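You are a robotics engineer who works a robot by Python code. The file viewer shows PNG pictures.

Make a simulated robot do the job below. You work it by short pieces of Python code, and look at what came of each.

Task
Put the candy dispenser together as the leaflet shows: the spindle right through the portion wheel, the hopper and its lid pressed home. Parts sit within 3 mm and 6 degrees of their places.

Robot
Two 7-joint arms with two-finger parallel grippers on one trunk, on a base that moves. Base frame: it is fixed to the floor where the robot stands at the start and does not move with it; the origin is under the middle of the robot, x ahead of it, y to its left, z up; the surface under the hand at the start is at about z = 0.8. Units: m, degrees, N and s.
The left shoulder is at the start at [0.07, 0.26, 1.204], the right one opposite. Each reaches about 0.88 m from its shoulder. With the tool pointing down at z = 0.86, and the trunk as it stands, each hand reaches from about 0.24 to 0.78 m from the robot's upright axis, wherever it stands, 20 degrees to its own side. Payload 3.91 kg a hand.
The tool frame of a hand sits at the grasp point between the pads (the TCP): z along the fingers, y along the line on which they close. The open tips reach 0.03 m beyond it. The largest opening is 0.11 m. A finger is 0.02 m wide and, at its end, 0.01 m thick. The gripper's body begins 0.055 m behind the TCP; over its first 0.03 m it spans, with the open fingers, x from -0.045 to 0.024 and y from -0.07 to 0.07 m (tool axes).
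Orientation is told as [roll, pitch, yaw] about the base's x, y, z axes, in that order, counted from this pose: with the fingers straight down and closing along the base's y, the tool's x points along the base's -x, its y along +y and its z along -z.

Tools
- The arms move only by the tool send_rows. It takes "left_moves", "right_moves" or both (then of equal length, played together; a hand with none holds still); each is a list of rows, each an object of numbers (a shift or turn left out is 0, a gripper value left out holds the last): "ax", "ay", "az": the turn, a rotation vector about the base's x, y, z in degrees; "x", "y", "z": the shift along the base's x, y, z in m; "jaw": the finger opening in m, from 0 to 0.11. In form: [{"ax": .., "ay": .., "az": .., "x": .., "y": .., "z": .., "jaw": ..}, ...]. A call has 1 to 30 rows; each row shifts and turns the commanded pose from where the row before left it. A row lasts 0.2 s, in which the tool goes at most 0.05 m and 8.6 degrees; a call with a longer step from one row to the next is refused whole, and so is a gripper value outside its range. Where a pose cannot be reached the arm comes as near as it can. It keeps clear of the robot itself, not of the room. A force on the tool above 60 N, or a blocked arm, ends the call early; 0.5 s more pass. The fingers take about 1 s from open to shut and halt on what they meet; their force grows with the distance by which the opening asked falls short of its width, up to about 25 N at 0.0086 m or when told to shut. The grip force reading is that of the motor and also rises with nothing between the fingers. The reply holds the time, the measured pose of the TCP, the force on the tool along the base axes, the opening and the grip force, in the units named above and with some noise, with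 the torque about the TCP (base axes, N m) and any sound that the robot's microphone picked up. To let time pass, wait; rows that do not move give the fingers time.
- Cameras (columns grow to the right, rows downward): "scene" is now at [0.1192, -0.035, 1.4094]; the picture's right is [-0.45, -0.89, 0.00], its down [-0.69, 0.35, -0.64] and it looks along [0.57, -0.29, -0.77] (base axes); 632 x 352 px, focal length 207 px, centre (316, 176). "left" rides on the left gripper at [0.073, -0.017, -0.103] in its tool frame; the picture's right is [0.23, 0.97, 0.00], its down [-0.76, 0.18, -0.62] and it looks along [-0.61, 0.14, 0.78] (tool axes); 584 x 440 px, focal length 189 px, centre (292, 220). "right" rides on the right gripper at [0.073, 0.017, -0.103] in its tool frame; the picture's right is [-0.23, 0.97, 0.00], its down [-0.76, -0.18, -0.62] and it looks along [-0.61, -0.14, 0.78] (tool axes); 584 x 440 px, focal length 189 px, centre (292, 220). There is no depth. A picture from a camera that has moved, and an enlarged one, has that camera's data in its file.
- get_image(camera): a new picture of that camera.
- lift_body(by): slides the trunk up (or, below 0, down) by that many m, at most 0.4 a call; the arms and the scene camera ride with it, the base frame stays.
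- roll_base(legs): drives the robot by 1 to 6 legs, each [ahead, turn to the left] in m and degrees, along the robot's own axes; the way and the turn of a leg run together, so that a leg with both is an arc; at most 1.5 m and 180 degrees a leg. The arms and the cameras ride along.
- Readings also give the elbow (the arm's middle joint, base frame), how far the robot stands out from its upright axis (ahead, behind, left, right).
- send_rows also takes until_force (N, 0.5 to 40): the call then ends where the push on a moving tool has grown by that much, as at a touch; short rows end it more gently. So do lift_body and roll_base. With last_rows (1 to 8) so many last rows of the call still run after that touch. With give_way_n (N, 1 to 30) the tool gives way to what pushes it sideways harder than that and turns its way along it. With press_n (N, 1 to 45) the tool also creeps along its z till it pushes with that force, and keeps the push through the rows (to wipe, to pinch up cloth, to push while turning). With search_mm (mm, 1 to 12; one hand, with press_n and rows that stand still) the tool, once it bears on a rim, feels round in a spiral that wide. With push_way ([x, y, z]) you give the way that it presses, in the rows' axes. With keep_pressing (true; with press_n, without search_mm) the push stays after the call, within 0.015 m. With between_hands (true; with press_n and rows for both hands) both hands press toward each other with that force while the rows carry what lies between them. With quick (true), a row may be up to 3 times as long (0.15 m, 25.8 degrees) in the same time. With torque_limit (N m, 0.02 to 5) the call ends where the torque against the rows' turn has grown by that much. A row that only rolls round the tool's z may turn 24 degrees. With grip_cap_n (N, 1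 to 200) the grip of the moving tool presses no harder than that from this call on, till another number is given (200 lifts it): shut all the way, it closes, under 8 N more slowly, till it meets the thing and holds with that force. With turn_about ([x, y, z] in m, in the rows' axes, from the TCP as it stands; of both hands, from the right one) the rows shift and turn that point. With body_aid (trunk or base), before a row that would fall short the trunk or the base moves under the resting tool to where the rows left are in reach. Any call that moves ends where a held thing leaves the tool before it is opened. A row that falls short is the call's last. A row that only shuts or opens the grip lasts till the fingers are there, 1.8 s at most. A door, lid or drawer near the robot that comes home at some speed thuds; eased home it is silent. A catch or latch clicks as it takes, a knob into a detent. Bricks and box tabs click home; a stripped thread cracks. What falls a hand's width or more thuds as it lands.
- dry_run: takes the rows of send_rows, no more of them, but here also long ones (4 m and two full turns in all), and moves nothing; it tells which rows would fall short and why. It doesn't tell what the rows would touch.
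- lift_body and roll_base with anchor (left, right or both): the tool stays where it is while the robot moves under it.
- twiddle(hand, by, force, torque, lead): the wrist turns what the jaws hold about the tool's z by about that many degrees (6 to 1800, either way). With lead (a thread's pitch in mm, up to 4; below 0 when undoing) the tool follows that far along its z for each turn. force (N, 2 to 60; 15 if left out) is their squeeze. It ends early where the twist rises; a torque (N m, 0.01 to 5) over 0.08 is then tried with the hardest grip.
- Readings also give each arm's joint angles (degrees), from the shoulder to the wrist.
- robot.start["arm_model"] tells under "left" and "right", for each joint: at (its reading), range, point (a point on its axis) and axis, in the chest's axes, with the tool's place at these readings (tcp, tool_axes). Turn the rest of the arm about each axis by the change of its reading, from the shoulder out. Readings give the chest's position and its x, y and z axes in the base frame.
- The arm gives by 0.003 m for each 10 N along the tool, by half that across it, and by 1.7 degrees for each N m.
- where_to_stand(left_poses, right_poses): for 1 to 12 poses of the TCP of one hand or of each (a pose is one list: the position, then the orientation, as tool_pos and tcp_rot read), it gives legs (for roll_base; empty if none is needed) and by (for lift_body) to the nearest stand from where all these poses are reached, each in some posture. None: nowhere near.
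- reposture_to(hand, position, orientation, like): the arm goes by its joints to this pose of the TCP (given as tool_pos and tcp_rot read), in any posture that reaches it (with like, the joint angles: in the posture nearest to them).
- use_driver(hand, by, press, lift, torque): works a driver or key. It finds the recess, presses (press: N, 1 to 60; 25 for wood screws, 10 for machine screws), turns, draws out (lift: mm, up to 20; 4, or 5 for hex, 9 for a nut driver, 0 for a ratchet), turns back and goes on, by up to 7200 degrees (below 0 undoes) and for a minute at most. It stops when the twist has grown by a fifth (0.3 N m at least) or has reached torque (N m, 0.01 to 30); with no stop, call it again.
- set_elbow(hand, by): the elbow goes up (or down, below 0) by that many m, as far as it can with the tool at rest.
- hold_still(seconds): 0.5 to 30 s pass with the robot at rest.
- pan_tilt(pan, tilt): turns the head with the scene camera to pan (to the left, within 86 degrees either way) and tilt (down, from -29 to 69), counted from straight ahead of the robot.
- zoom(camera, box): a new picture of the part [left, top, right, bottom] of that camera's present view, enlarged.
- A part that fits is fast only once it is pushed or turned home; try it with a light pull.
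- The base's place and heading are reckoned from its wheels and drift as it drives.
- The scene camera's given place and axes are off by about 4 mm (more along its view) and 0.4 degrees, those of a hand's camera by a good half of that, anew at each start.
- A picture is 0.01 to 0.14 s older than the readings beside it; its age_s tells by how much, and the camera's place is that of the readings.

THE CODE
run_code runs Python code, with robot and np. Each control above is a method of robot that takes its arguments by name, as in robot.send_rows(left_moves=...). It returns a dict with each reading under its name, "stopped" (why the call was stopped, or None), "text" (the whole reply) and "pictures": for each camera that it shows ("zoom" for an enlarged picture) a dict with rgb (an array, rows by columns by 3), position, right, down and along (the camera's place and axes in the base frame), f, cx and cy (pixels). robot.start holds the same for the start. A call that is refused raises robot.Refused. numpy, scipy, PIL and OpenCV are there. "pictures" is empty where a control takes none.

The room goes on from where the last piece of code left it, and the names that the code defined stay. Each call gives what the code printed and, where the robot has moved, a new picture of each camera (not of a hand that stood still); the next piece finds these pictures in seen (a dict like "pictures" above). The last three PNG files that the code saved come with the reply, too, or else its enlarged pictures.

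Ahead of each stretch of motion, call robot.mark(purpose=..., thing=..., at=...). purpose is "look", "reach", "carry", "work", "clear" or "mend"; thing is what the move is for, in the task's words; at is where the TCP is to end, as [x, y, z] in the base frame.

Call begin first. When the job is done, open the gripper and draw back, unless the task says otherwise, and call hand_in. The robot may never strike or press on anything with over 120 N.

Request:
begin()

```text
The code runs in /workdir/runs/start0.
clock: 0.0
left_tool_pos: [0.4392, 0.1275, 1.2977]
left_tcp_rot: [0.1, 0.0, 0.1]
left_contact_force: [-0.5, 0.2, -0.4]
left_torque: [-0.01, 0.0, 0.01]
left_width: 0.11
left_gripper_force: 0.1
left_joint angles: [167.2, 3.4, -146.7, 101.3, -26.5, 67.7, -172.5]
left_elbow: [0.1784, 0.2644, 1.5668]
right_tool_pos: [0.3388, -0.1885, 1.1979]
right_tcp_rot: [0.0, -0.1, -0.1]
right_contact_force: [0.0, -0.2, -0.1]
right_torque: [-0.03, -0.01, 0.02]
right_width: 0.1101
right_gripper_force: 0.0
right_joint angles: [142.7, 32.5, -96.8, 134.2, -71.7, 46.5, -163.2]
right_elbow: [0.2768, -0.4343, 1.4688]
trunk travel left (down, up): [-0.714, 0.226]
robot x, y, heading: [-0.0017, 0.0011, 0.1]
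stands out: [0.484, 0.284, 0.334, 0.504]
chest position: [0.0007, -0.0003, 1.2029]
chest axes: [[1.0, 0.0, -0.0001], [0.0, 1.0, 0.0001], [0.0001, -0.0001, 1.0]]
head pan, tilt: [-26.8, 50.5]
at 0 s; pictures: scene, right, left
```

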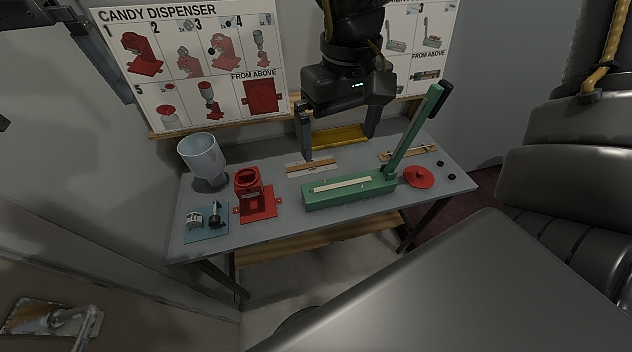

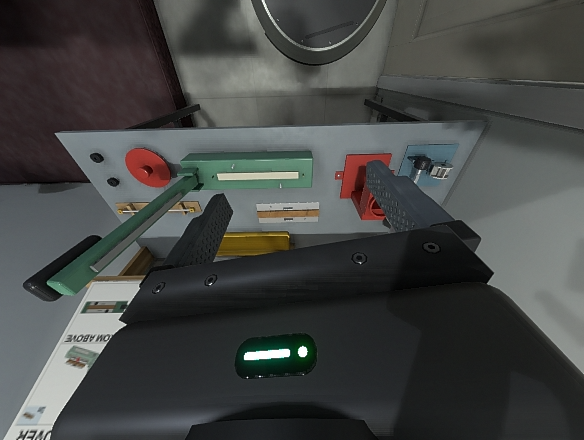

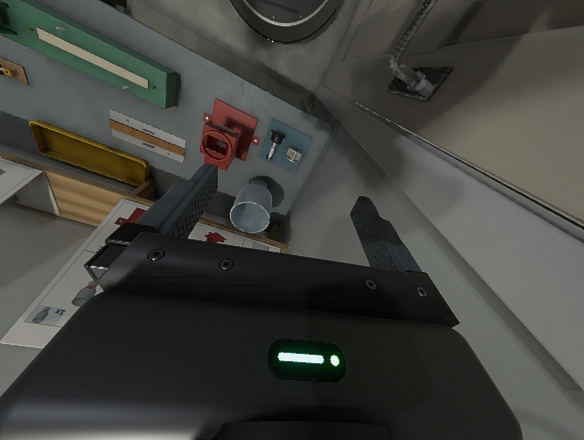

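```python
from PIL import Image
import json
def save(p,name): Image.fromarray(np.asarray(p['rgb']).astype('uint8')).save(name)
z=robot.zoom(camera='scene',box=[90,0,300,140]); save(z['pictures']['zoom'],'a.png')
z=robot.zoom(camera='scene',box=[165,120,305,250]); save(z['pictures']['zoom'],'b.png')
z=robot.zoom(camera='scene',box=[290,70,490,220]); save(z['pictures']['zoom'],'c.png')
print(z['text']); print({k:v for k,v in z['pictures']['zoom'].items() if k!='rgb'}, z['pictures']['zoom']['rgb'].shape)
print(robot.start.keys()); print(robot.start['arm_model'])
```

```text
2.35 times; it has an f, cx and cy of its own
{'position': array([ 0.1192, -0.035 ,  1.4094]), 'right': array([-0.4508, -0.8926,  0.    ]), 'down': array([-0.6885,  0.3478, -0.6364]), 'along': array([ 0.5681, -0.2869, -0.7714]), 'f': 485.6, 'cx': 142.3, 'cy': 248.7, 'age_s': 0.021} (352, 632, 3)
dict_keys(['stopped', 'text', 'clock', 'left_tool_pos', 'left_tcp_rot', 'left_contact_force', 'left_torque', 'left_width', 'left_gripper_force', 'left_joint angles', 'left_elbow', 'right_tool_pos', 'right_tcp_rot', 'right_contact_force', 'right_torque', 'right_width', 'right_gripper_force', 'right_joint angles', 'right_elbow', 'trunk travel left (down, up)', 'robot x, y, heading', 'stands out', 'chest position', 'chest axes', 'head pan, tilt', 'pictures', 'arm_model'])
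{'left': {'at': [167.23, 3.4, -146.68, 101.25, -26.55, 67.67, -172.46], 'range': [[-66.0, 170.0], [-23.0, 147.0], [-147.0, 147.0], [2.0, 144.0], [-84.0, 84.0], [-115.0, 115.0], [-172.0, 172.0]], 'point': [[0.0698, 0.1879, 0.0001], [0.0698, 0.2602, 0.0001], [0.0949, 0.267, 0.1106], [0.1788, 0.2657, 0.3637], [0.3676, 0.1367, 0.3135], [0.4387, 0.1275, 0.2841], [0.4387, 0.1275, 0.2291]], 'axis': [[0.0, -1.0, 0.0001], [-0.9753, 0.0, 0.2209], [-0.2205, -0.0594, -0.9736], [0.5248, 0.8341, -0.1697], [-0.3767, 0.0488, -0.925], [0.1283, 0.9917, 0.0001], [-0.0001, 0.0, 1.0]], 'slides': [False, False, False, False, False, False, False], 'tcp': [0.4388, 0.1275, 0.0941], 'tool_axes': [[-1.0, -0.003, -0.0001], [-0.003, 1.0, 0.0], [0.0001, 0.0, -1.0]]}, 'right': {'at': [142.7, 32.53, -96.77, 134.18, -71.7, 46.49, -163.16], 'range': [[-66.0, 170.0], [-23.0, 147.0], [-147.0, 147.0], [2.0, 144.0], [-84.0, 84.0], [-115.0, 115.0], [-172.0, 172.0]], 'point': [[0.0698, -0.1877, 0.0001], [0.0698, -0.2601, 0.0001], [0.1278, -0.3211, 0.0762], [0.2761, -0.4375, 0.2649], [0.2833, -0.2051, 0.2377], [0.3372, -0.1887, 0.1845], [0.3374, -0.1886, 0.1295]], 'axis': [[0.0, -1.0, 0.0001], [0.7955, 0.0, -0.6059], [0.5109, -0.5376, 0.6708], [-0.7516, 0.0994, 0.6521], [0.6572, 0.198, 0.7273], [-0.2899, 0.9571, 0.0014], [0.0023, 0.0022, -1.0]], 'slides': [False, False, False, False, False, False, False], 'tcp': [0.3377, -0.1883, -0.0055], 'tool_axes': [[-1.0, -0.0001, -0.0023], [-0.0001, 1.0, 0.0022], [0.0023, 0.0022, -1.0]]}}
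at 0 s; pictures: a.png, b.png, c.png
```

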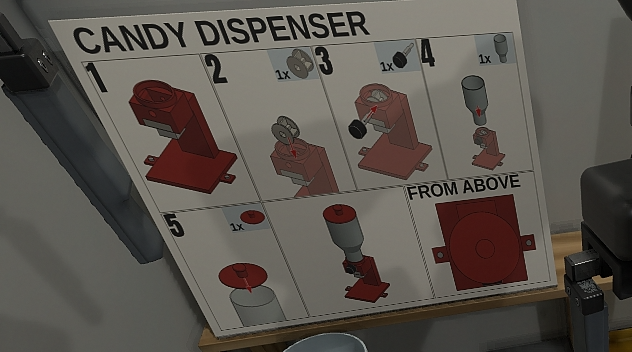

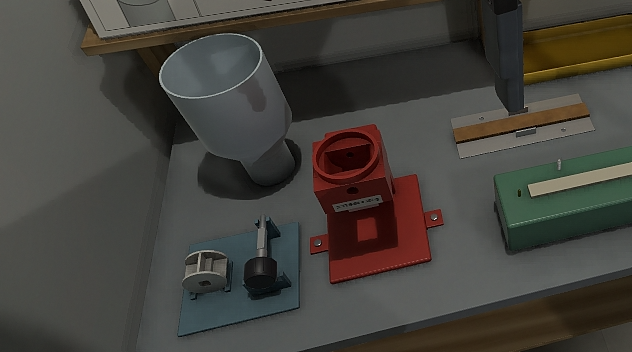

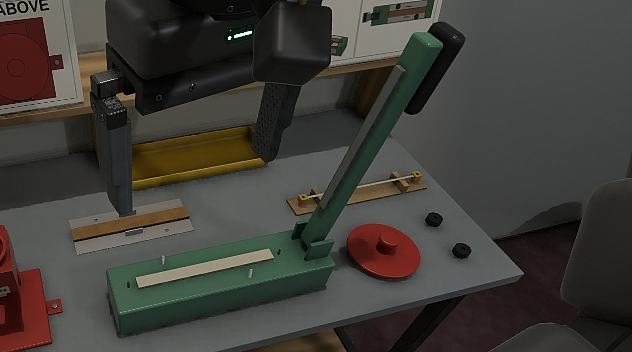

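```python
def zs(cam,box,name,up=1.0):
    z=robot.zoom(camera=cam,box=box); p=z['pictures']['zoom']
    im=Image.fromarray(np.asarray(p['rgb']).astype('uint8'))
    if up!=1: im=im.resize((int(im.width*up),int(im.height*up)),Image.LANCZOS)
    im.save(name); return p
zs('scene',[110,14,210,84],'a.png',2)
zs('scene',[190,8,290,78],'b.png',2)
zs('scene',[135,70,285,135],'c.png',2)
```

```text
at 0 s; pictures: a.png, b.png, c.png
```

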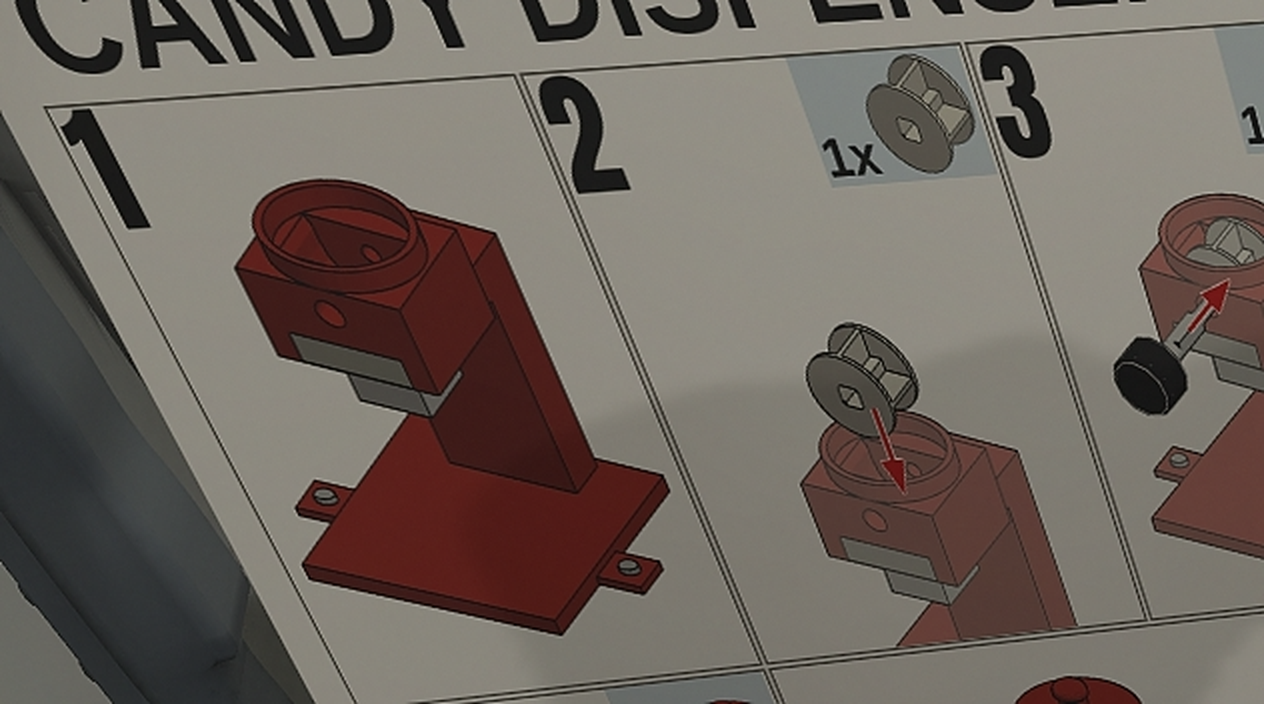

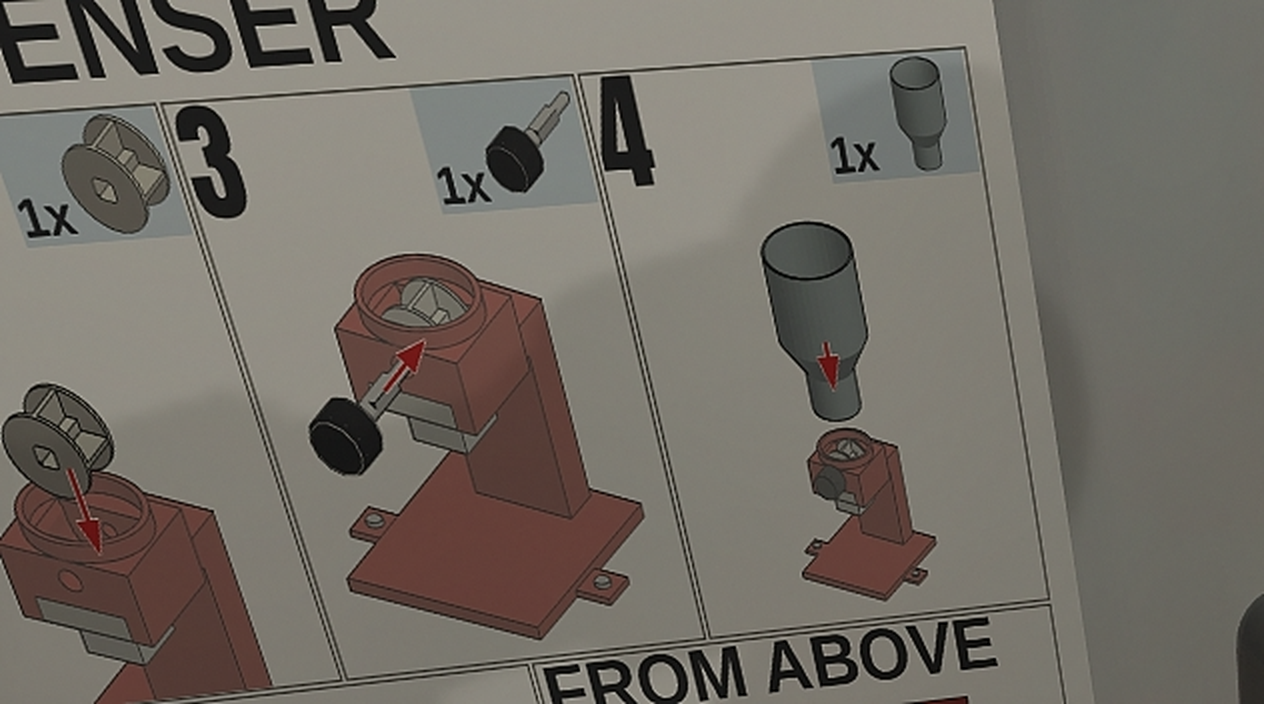

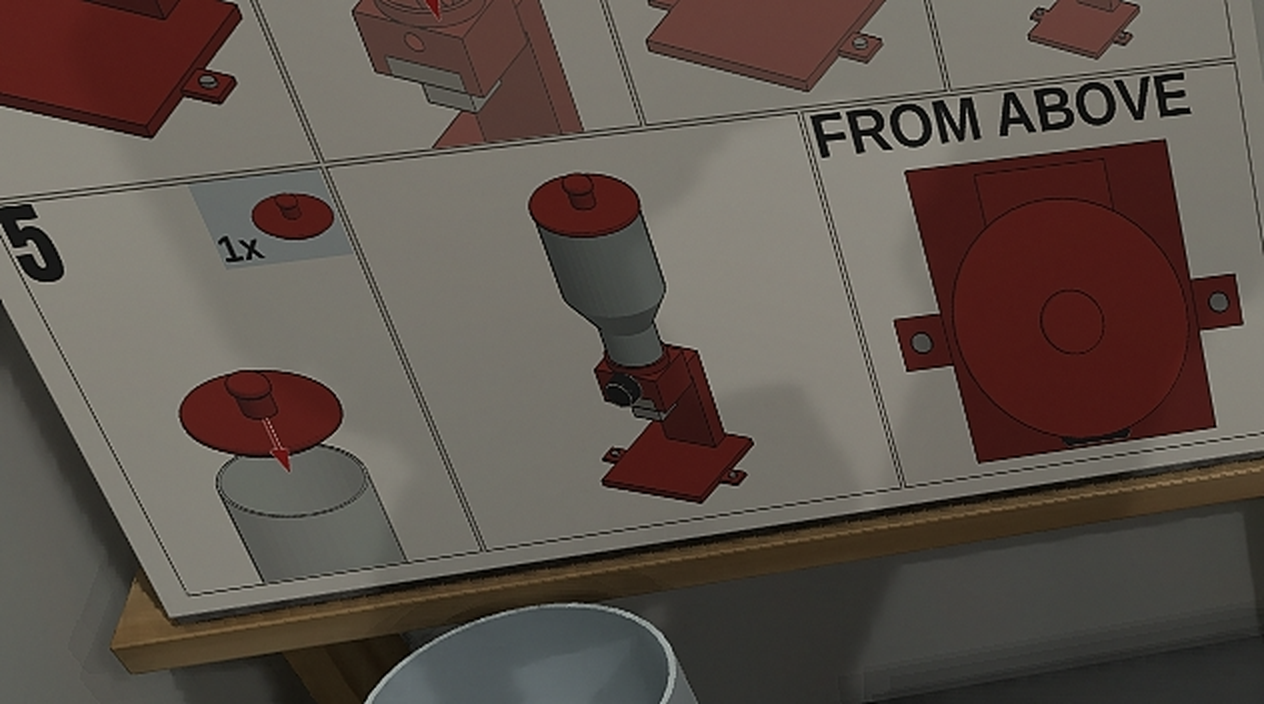

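```python
P1=zs('scene',[170,195,250,245],'a.png',2)
P2=zs('scene',[205,160,305,230],'b.png',2)
P3=zs('left',[190,90,330,195],'c.png',2)
```

```text
at 0 s; pictures: a.png, b.png, c.png
```

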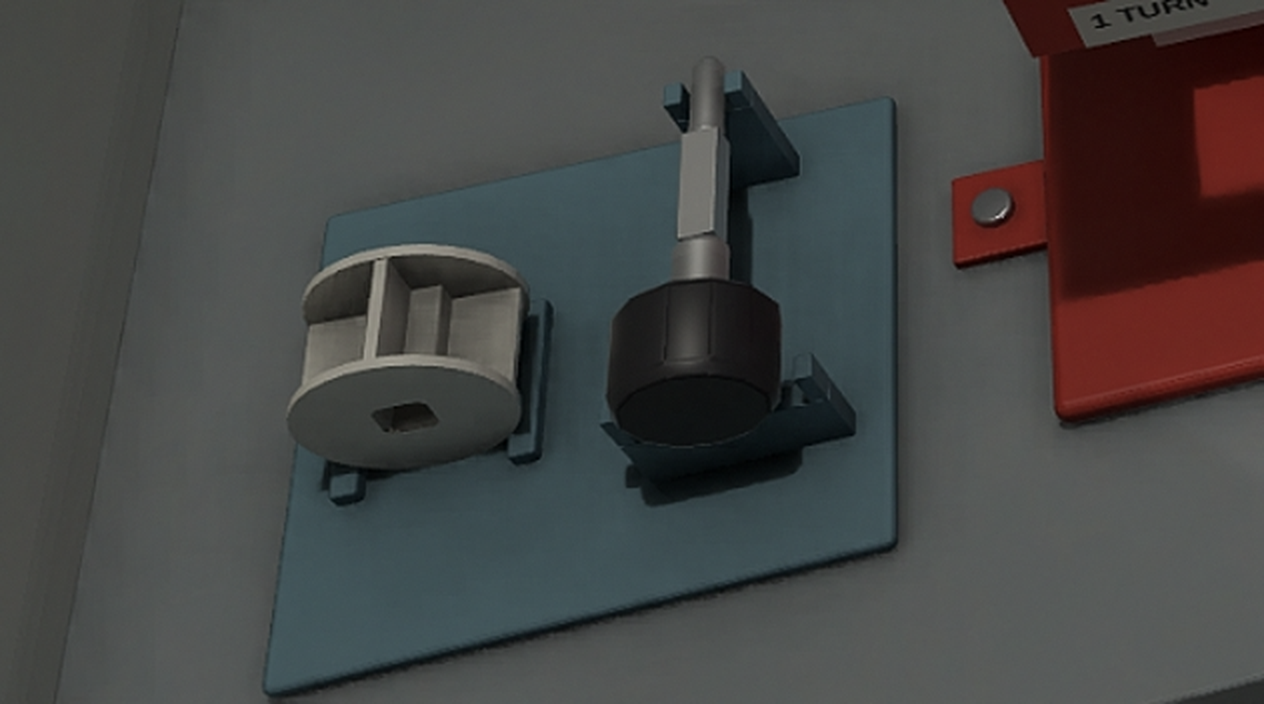

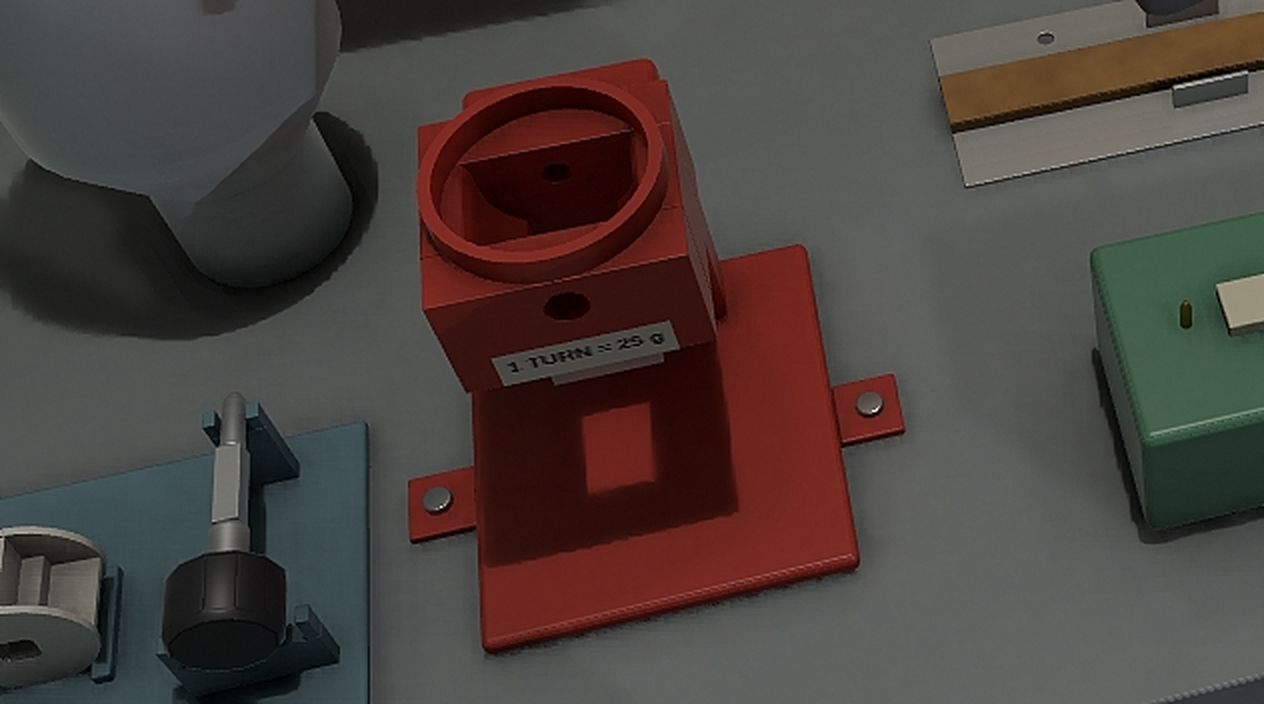

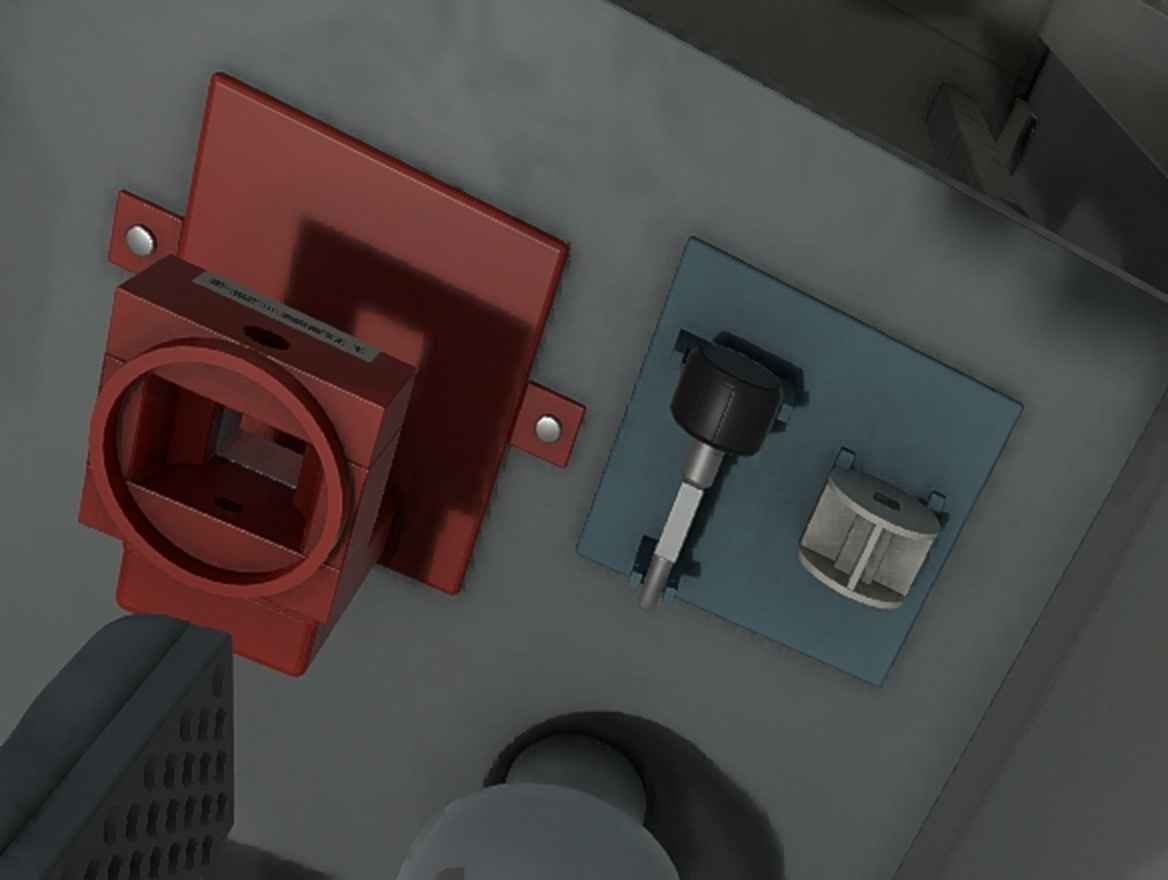

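```python
import cv2
def ray(p,u,v,up=1.0):
    # u,v in saved (upscaled) picture
    u=(u+0.5)/up-0.5; v=(v+0.5)/up-0.5
    d=np.array(p['along'])+np.array(p['right'])*(u-p['cx'])/p['f']+np.array(p['down'])*(v-p['cy'])/p['f']
    return np.array(p['position'],float),d/np.linalg.norm(d)
def onz(p,u,v,z,up=1.0):
    o,d=ray(p,u,v,up); return o+d*(z-o[2])/d[2]
def tri(rays):
    A=np.zeros((3,3));b=np.zeros(3)
    for o,d in rays:
        M=np.eye(3)-np.outer(d,d);A+=M;b+=M@o
    x=np.linalg.solve(A,b)
    return x,[float(np.linalg.norm(np.cross(x-o,d))) for o,d in rays]
def proj(p,X,up=1.0):
    X=np.atleast_2d(X)-np.array(p['position'])
    z=X@np.array(p['along'])
    u=p['cx']+p['f']*(X@np.array(p['right']))/z; v=p['cy']+p['f']*(X@np.array(p['down']))/z
    return np.stack([(u+0.5)*up-0.5,(v+0.5)*up-0.5],1)
np.set_printoptions(precision=4,suppress=True)
def zs(cam,box,name,up=2.0,gain=1.0):
    z=robot.zoom(camera=cam,box=box); p=z['pictures']['zoom']
    a=np.clip(np.asarray(p['rgb']).astype(float)*gain,0,255).astype('uint8')
    im=Image.fromarray(a)
    if up!=1: im=im.resize((int(im.width*up),int(im.height*up)),Image.LANCZOS)
    im.save(name); return p
R1=zs('right',[330,130,470,235],'a.png',2,1.3)
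R2=zs('right',[70,130,210,235],'b.png',2,1.3)
L2=zs('left',[200,160,310,243],'c.png',2,1.3)
for p in (P1,P2,P3,R1,R2,L2): print({k:v for k,v in p.items() if k!='rgb'}, p['rgb'].shape)
```

```text
{'position': array([ 0.1192, -0.035 ,  1.4094]), 'right': array([-0.4508, -0.8926,  0.    ]), 'down': array([-0.6885,  0.3478, -0.6364]), 'along': array([ 0.5681, -0.2869, -0.7714]), 'f': 1456.9, 'cx': 1062.2, 'cy': -133.8, 'age_s': 0.021} (352, 632, 3)
{'position': array([ 0.1192, -0.035 ,  1.4094]), 'right': array([-0.4508, -0.8926,  0.    ]), 'down': array([-0.6885,  0.3478, -0.6364]), 'along': array([ 0.5681, -0.2869, -0.7714]), 'f': 1040.6, 'cx': 622.7, 'cy': 80.5, 'age_s': 0.021} (352, 632, 3)
{'position': array([0.3652, 0.1106, 1.4035]), 'right': array([-0.2303,  0.9732, -0.0008]), 'down': array([0.7612, 0.1807, 0.6228]), 'along': array([ 0.6063,  0.1429, -0.7823]), 'f': 790.2, 'cx': 425.5, 'cy': 543.3, 'age_s': 0.016} (440, 584, 3)
{'position': array([ 0.2641, -0.1718,  1.3017]), 'right': array([0.2257, 0.9742, 0.004 ]), 'down': array([ 0.7602, -0.1786,  0.6246]), 'along': array([ 0.6092, -0.1379, -0.7809]), 'f': 790.2, 'cx': -158.5, 'cy': 376.4, 'age_s': 0.038} (440, 584, 3)
{'position': array([ 0.2641, -0.1718,  1.3017]), 'right': array([0.2257, 0.9742, 0.004 ]), 'down': array([ 0.7602, -0.1786,  0.6246]), 'along': array([ 0.6092, -0.1379, -0.7809]), 'f': 790.2, 'cx': 926.1, 'cy': 376.4, 'age_s': 0.038} (440, 584, 3)
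{'position': array([0.3652, 0.1106, 1.4035]), 'right': array([-0.2303,  0.9732, -0.0008]), 'down': array([0.7612, 0.1807, 0.6228]), 'along': array([ 0.6063,  0.1429, -0.7823]), 'f': 1004.2, 'cx': 488.1, 'cy': 318.1, 'age_s': 0.016} (440, 584, 3)
at 0 s; pictures: a.png, b.png, c.png
```

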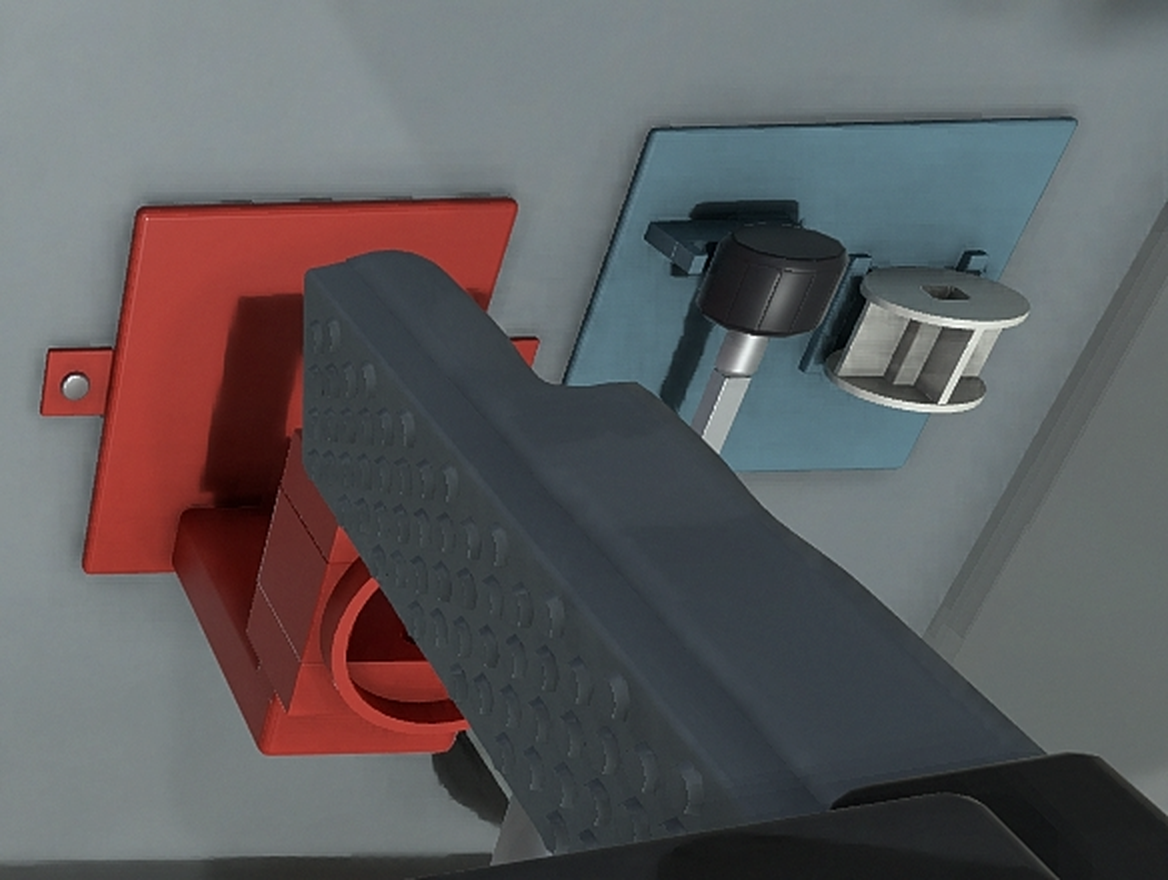

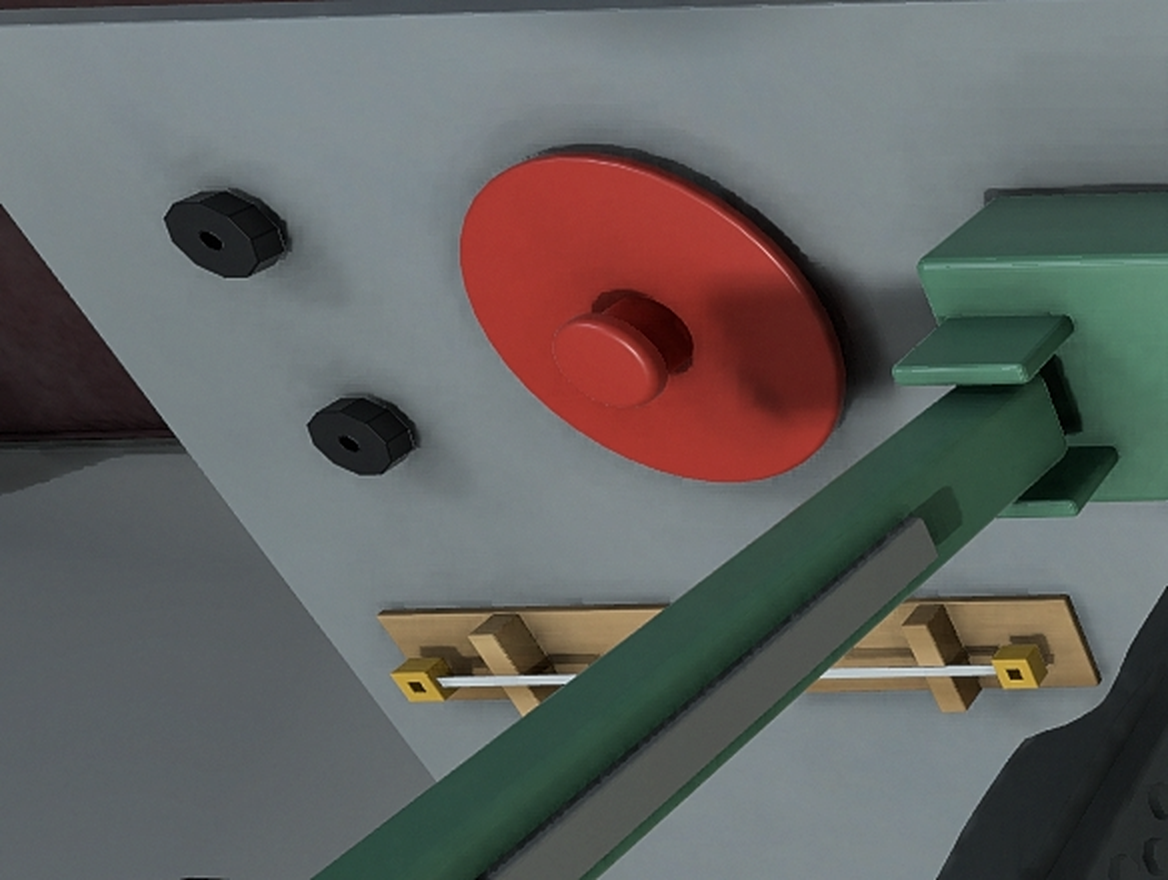

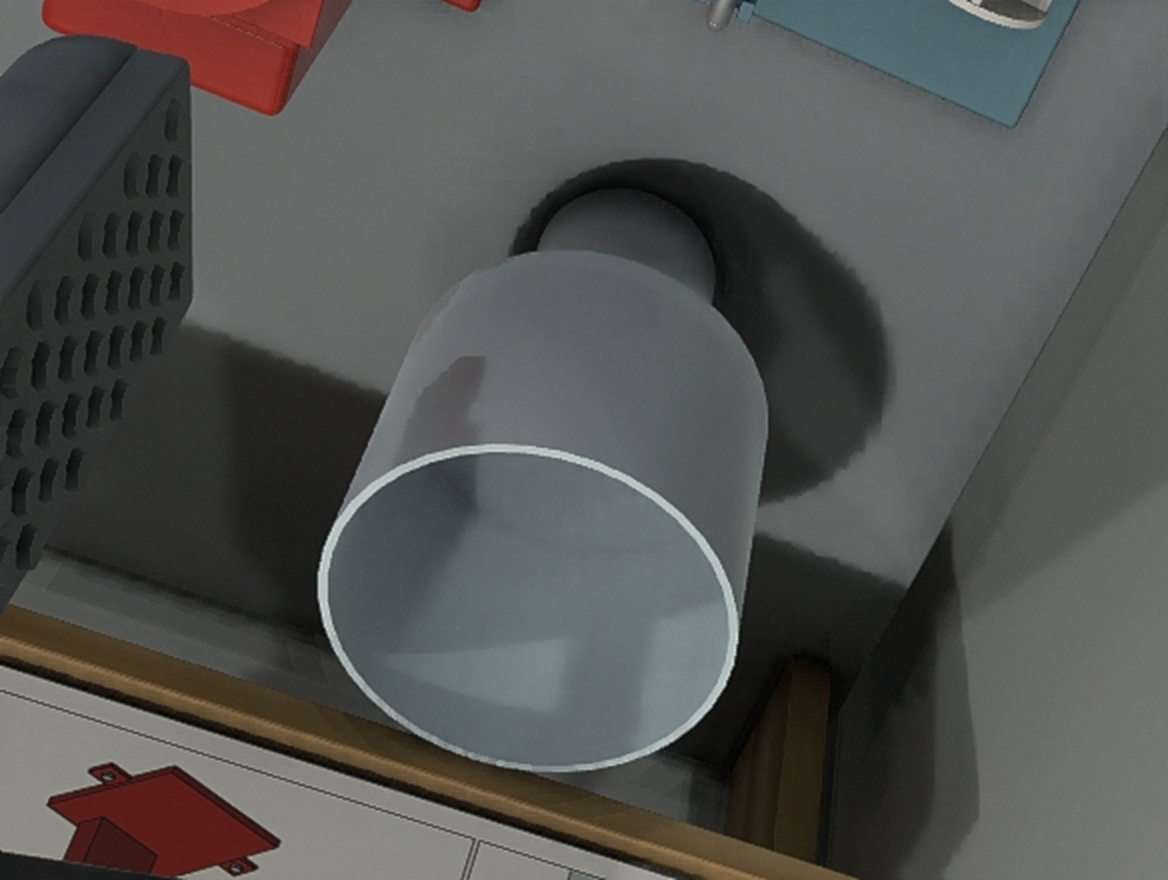

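```python
def T(name,*obs):
    x,e=tri([ray(p,u,v,2) for p,u,v in obs]); print(name,x,np.round(np.array(e)*1000,1)); return x
T('tray FL',(P1,266,692),(P3,1023,405),(R1,1077,118))
T('tray FR',(P1,895,545),(P3,692,237),(R1,651,128))
T('tray BR',(P1,893,98),(P3,578,551))
T('tray BL',(P1,329,215),(P3,880,686),(R1,900,468))
T('screwL',(P2,437,499),(P3,547,428))
T('screwR',(P2,869,404),(P3,141,241),(R1,75,386))
T('tip',(P1,708,58),(P3,647,606))
T('knob',(P1,692,410),(P3,735,372),(R1,790,243))
T('wheelhole',(P1,404,417),(P3,887,499),(R1,945,292))
T('fronthole',(P2,567,306),(P3,266,338))
T('backhole',(P2,556,173),(P3,229,505))
T('top FL',(P2,425,310),(P3,385,406))
T('top FR',(P2,689,258),(P3,118,289))
T('top BL',(P2,418,128),(P3,327,624))
T('top BR',(P2,667,81),(P3,80,520))
T('pocket BL',(P2,460,165),(P3,303,555))
T('pocket BR',(P2,632,130),(P3,128,481))
T('base FL',(P2,484,648),(P3,566,247),(R1,517,203))
T('base FR',(P2,858,560),(P3,217,76),(R1,139,210))
```

```text
tray FL [0.5067 0.2086 0.8071] [1.1 2.3 1.3]
tray FR [0.4813 0.0837 0.8049] [1.1 2.2 1.2]
tray BR [0.5986 0.0593 0.8039] [1.3 1.3]
tray BL [0.6222 0.1843 0.8085] [1.3 2.  0.8]
screwL [0.5545 0.0436 0.8084] [1.8 1.8]
screwR [ 0.524  -0.0957  0.8107] [1.4 2.3 1. ]
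tip [0.5981 0.0894 0.8424] [1. 1.]
knob [0.5084 0.1073 0.8449] [2.3 3.8 1.8]
wheelhole [0.5431 0.1669 0.8308] [1.1 2.  0.9]
fronthole [ 0.5079 -0.0197  0.9359] [1.5 1.5]
backhole [ 0.5566 -0.0297  0.9362] [1.8 1.8]
top FL [0.5151 0.015  0.9465] [1.3 1.3]
top FR [ 0.5016 -0.055   0.945 ] [1.9 1.9]
top BL [0.5817 0.0018 0.9469] [1.7 1.7]
top BR [ 0.5666 -0.0684  0.9469] [1.5 1.5]
pocket BL [ 0.5622 -0.0058  0.9466] [1.6 1.6]
pocket BR [ 0.5513 -0.0537  0.9484] [1.6 1.6]
base FL [0.493  0.0433 0.8106] [1.4 2.2 0.9]
base FR [ 0.4701 -0.0714  0.8084] [0.7 2.1 1.5]
at 0 s; pictures: none, as the robot has not moved
```

```python
S0=zs('scene',[0,0,632,352],'a.png',2,1.5)
L0=zs('left',[0,0,584,440],'b.png',2,1.5)
R0=zs('right',[0,0,584,440],'c.png',2,1.3)
```

```text
at 0 s; pictures: a.png, b.png, c.png
```

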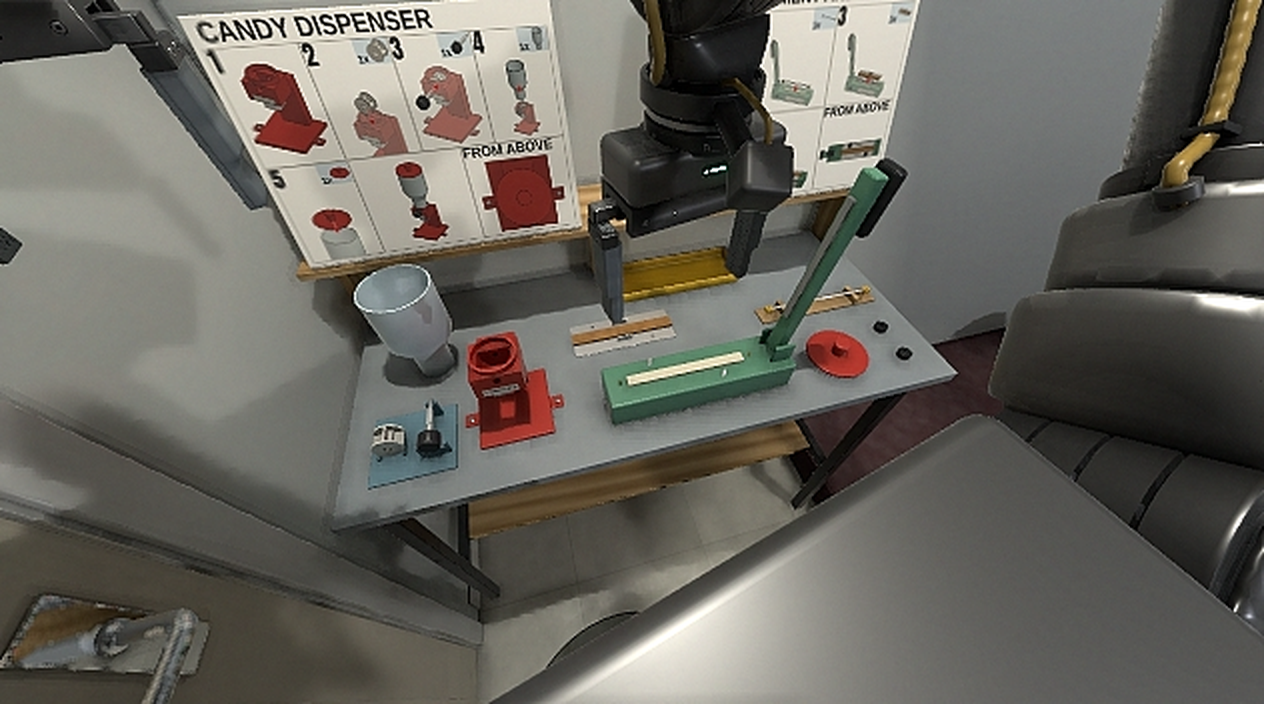

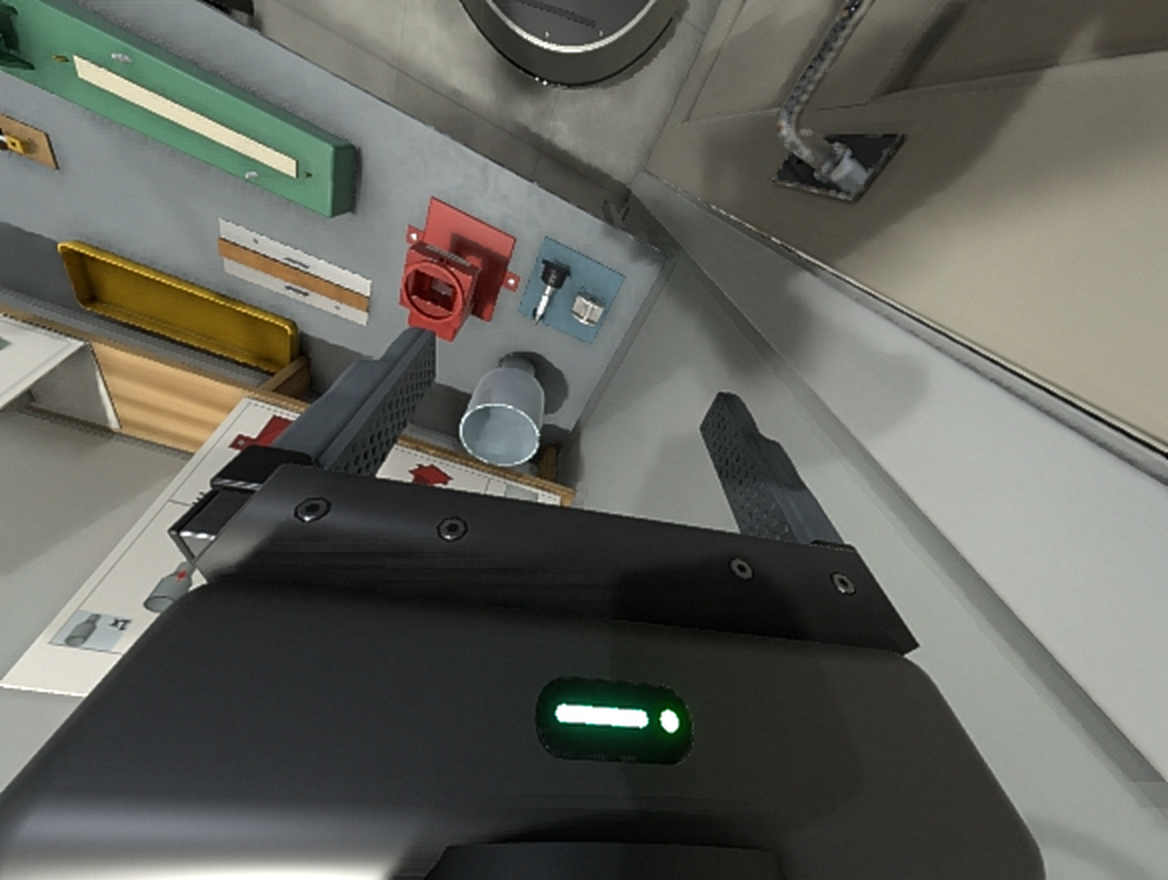

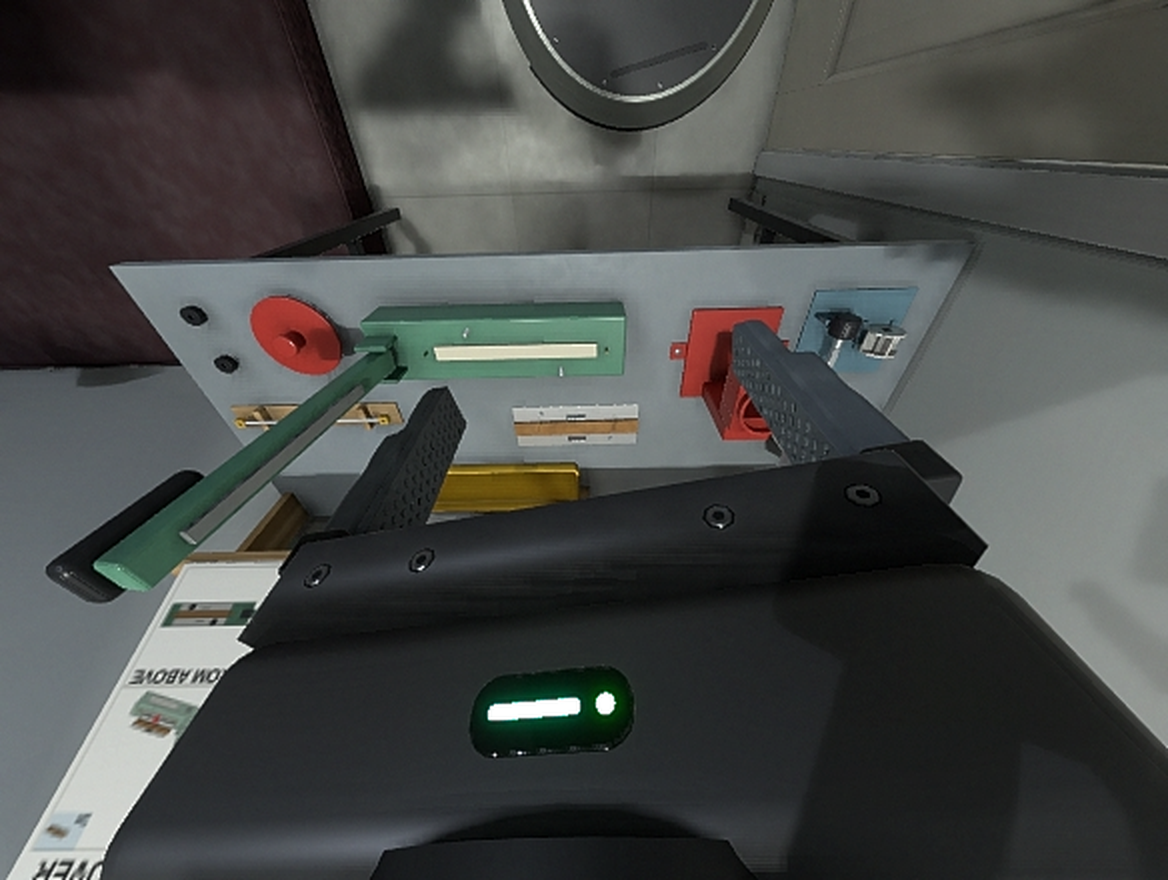

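```python
T('table FL',(S0,333,527),(L0,665,254),(R0,972,242))
T('table FR',(S0,957,374),(R0,110,266))
T('door plate c1',(S0,40,596),(L0,853,201))
T('door plate c2',(S0,208,622),(L0,775,183))
T('handle bend',(S0,183,620),(L0,790,130))
print('frame foot',onz(S0,483,645,0,2),onz(L0,643,172,0,2),onz(R0,760,152,0,2))
print('door foot',onz(R0,797,0,0,2),onz(L0,718,0,0,2), onz(R0,765,150,0,2))
print('wall foot', onz(R0,752,176,0,2),onz(L0,630,188,0,2))
T('lever top',(S0,873,175),(R0,120,572))
T('lever handle',(S0,890,168),(R0,75,580))
T('lid knob',(S0,842,347),(R0,288,346))
T('hopper top',(S0,393,290),(L0,500,434))
T('shelf L',(S0,299,275),(L0,575,492))
print(onz(S0,363,347,0.8,2), onz(L0,570,430,0.8,2))
```

```text
table FL [0.4635 0.2531 0.8118] [3.1 1.2 3.3]
table FR [ 0.2531 -0.7605  0.8066] [0.2 0.2]
door plate c1 [0.3542 0.3112 1.0765] [0.9 0.9]
door plate c2 [0.3546 0.3107 0.93  ] [0.1 0.1]
handle bend [0.3227 0.2668 1.0165] [0.3 0.3]
frame foot [0.4011 0.2898 0.    ] [0.401  0.2999 0.    ] [ 0.4039  0.2945 -0.    ]
door foot [0.1359 0.3613 0.    ] [0.0298 0.3674 0.    ] [0.4025 0.3076 0.    ]
wall foot [0.455  0.2755 0.    ] [0.4487 0.2739 0.    ]
lever top [ 0.3913 -0.4678  1.1822] [1.4 1.4]
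lever handle [ 0.3848 -0.4817  1.1894] [1.7 1.7]
lid knob [ 0.3883 -0.6088  0.8211] [0.5 0.5]
hopper top [0.6964 0.0726 0.9936] [2.4 2.4]
shelf L [0.7712 0.1913 1.0081] [0.5 0.5]
[0.8148 0.1965 0.8   ] [0.8136 0.1866 0.8   ]
at 0 s; pictures: none, as the robot has not moved
```

```python
from scipy.spatial.transform import Rotation as Rot
from scipy.optimize import least_squares
AM=robot.start['arm_model']
def fk(side,q,chest=(0,0,1.2029),Rc=np.eye(3)):
    m=AM[side]; R=np.eye(3); t=np.zeros(3); pts=[]
    for i in range(7):
        p=np.array(m['point'][i]); a=np.array(m['axis'][i]); a=a/np.linalg.norm(a)
        pts.append(R@p+t)
        Ri=Rot.from_rotvec(a*np.radians(q[i]-m['at'][i])).as_matrix()
        t=t+R@(p-Ri@p); R=R@Ri
    tcp=R@np.array(m['tcp'])+t; Rt=R@np.array(m['tool_axes']).T
    c=np.array(chest)
    return Rc@tcp+c, Rc@Rt, (np.array(pts)@Rc.T)+c
R0m=np.diag([-1.,1,-1])
def Rof(rpy): return Rot.from_euler('xyz',rpy,degrees=True).as_matrix()@R0m
def rpyof(R): return Rot.from_matrix(R@R0m.T).as_euler('xyz',degrees=True)
for s in ('left','right'):
    t,R,p=fk(s,[0,0,0,0,0,0,0]); print(s,t,'\n',R,'\n',p)
    t,R,p=fk(s,robot.start[s+'_joint angles']); print(t,rpyof(R))
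for yaw in (-11.7,168.3):
  for h in ('left','right'):
    poses=[[0.555,0.165,0.872,0,0,yaw],[0.555,0.165,1.03,0,0,yaw],[0.54,-0.027,0.975,0,0,yaw],[0.52,0.105,0.865,0,0,yaw]]
    print(h,yaw,robot.where_to_stand(**{h+'_poses':poses})['text'])
```

```text
left [0.07   0.2602 0.3251] 
 [[-1.     -0.0001  0.0002]
 [-0.0001  1.      0.    ]
 [-0.0002  0.     -1.    ]] 
 [[0.0698 0.1879 1.203 ]
 [0.0698 0.2602 1.203 ]
 [0.0697 0.2602 1.0895]
 [0.1008 0.2602 0.8246]
 [0.0699 0.2602 0.5926]
 [0.0699 0.2602 0.5151]
 [0.0699 0.2602 0.4601]]
[0.4386 0.1276 1.2965] [0.0158 0.0993 0.0966]
right [ 0.0699 -0.26    0.3251] 
 [[-1.      0.0002  0.0002]
 [ 0.0002  1.      0.    ]
 [-0.0002  0.     -1.    ]] 
 [[ 0.0698 -0.1877  1.203 ]
 [ 0.0698 -0.2601  1.203 ]
 [ 0.0698 -0.2601  1.0895]
 [ 0.1009 -0.2601  0.8246]
 [ 0.0699 -0.2601  0.5926]
 [ 0.07   -0.2601  0.5151]
 [ 0.0699 -0.26    0.4601]]
[ 0.3376 -0.1884  1.1972] [ 0.0689 -0.1041  0.0568]
left -11.7 legs: []
by: 0.0
right -11.7 legs: [[0.0, -90.0], [-0.075, 0.0], [0.0, 105.0]]
by: 0.0
left 168.3 legs: []
by: 0.0
right 168.3 legs: [[0.0, -90.0], [-0.075, 0.0], [0.0, 105.0]]
by: 0.0
at 0 s; pictures: scene
```

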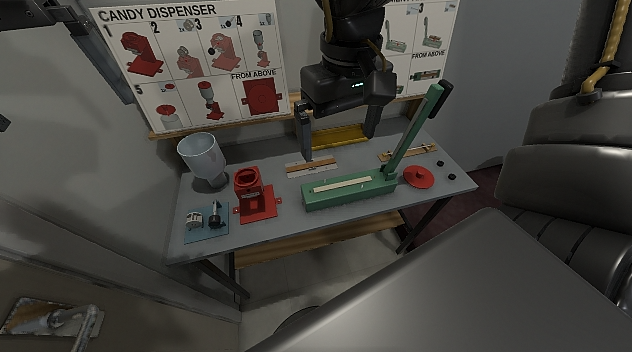

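```python
W1=zs('scene',[178,196,232,238],'a.png',2,1.5)
W2=zs('left',[255,120,320,172],'b.png',2,1.4)
W3=zs('right',[400,145,462,192],'c.png',2,1.3)
for p in (W1,W2,W3): print(p['f'],p['cx'],p['cy'])
```

```text
1734.4 1246.3 -167.6
1602.9 330.1 846.2
1773.4 -1009.3 702.1
at 0 s; pictures: a.png, b.png, c.png
```

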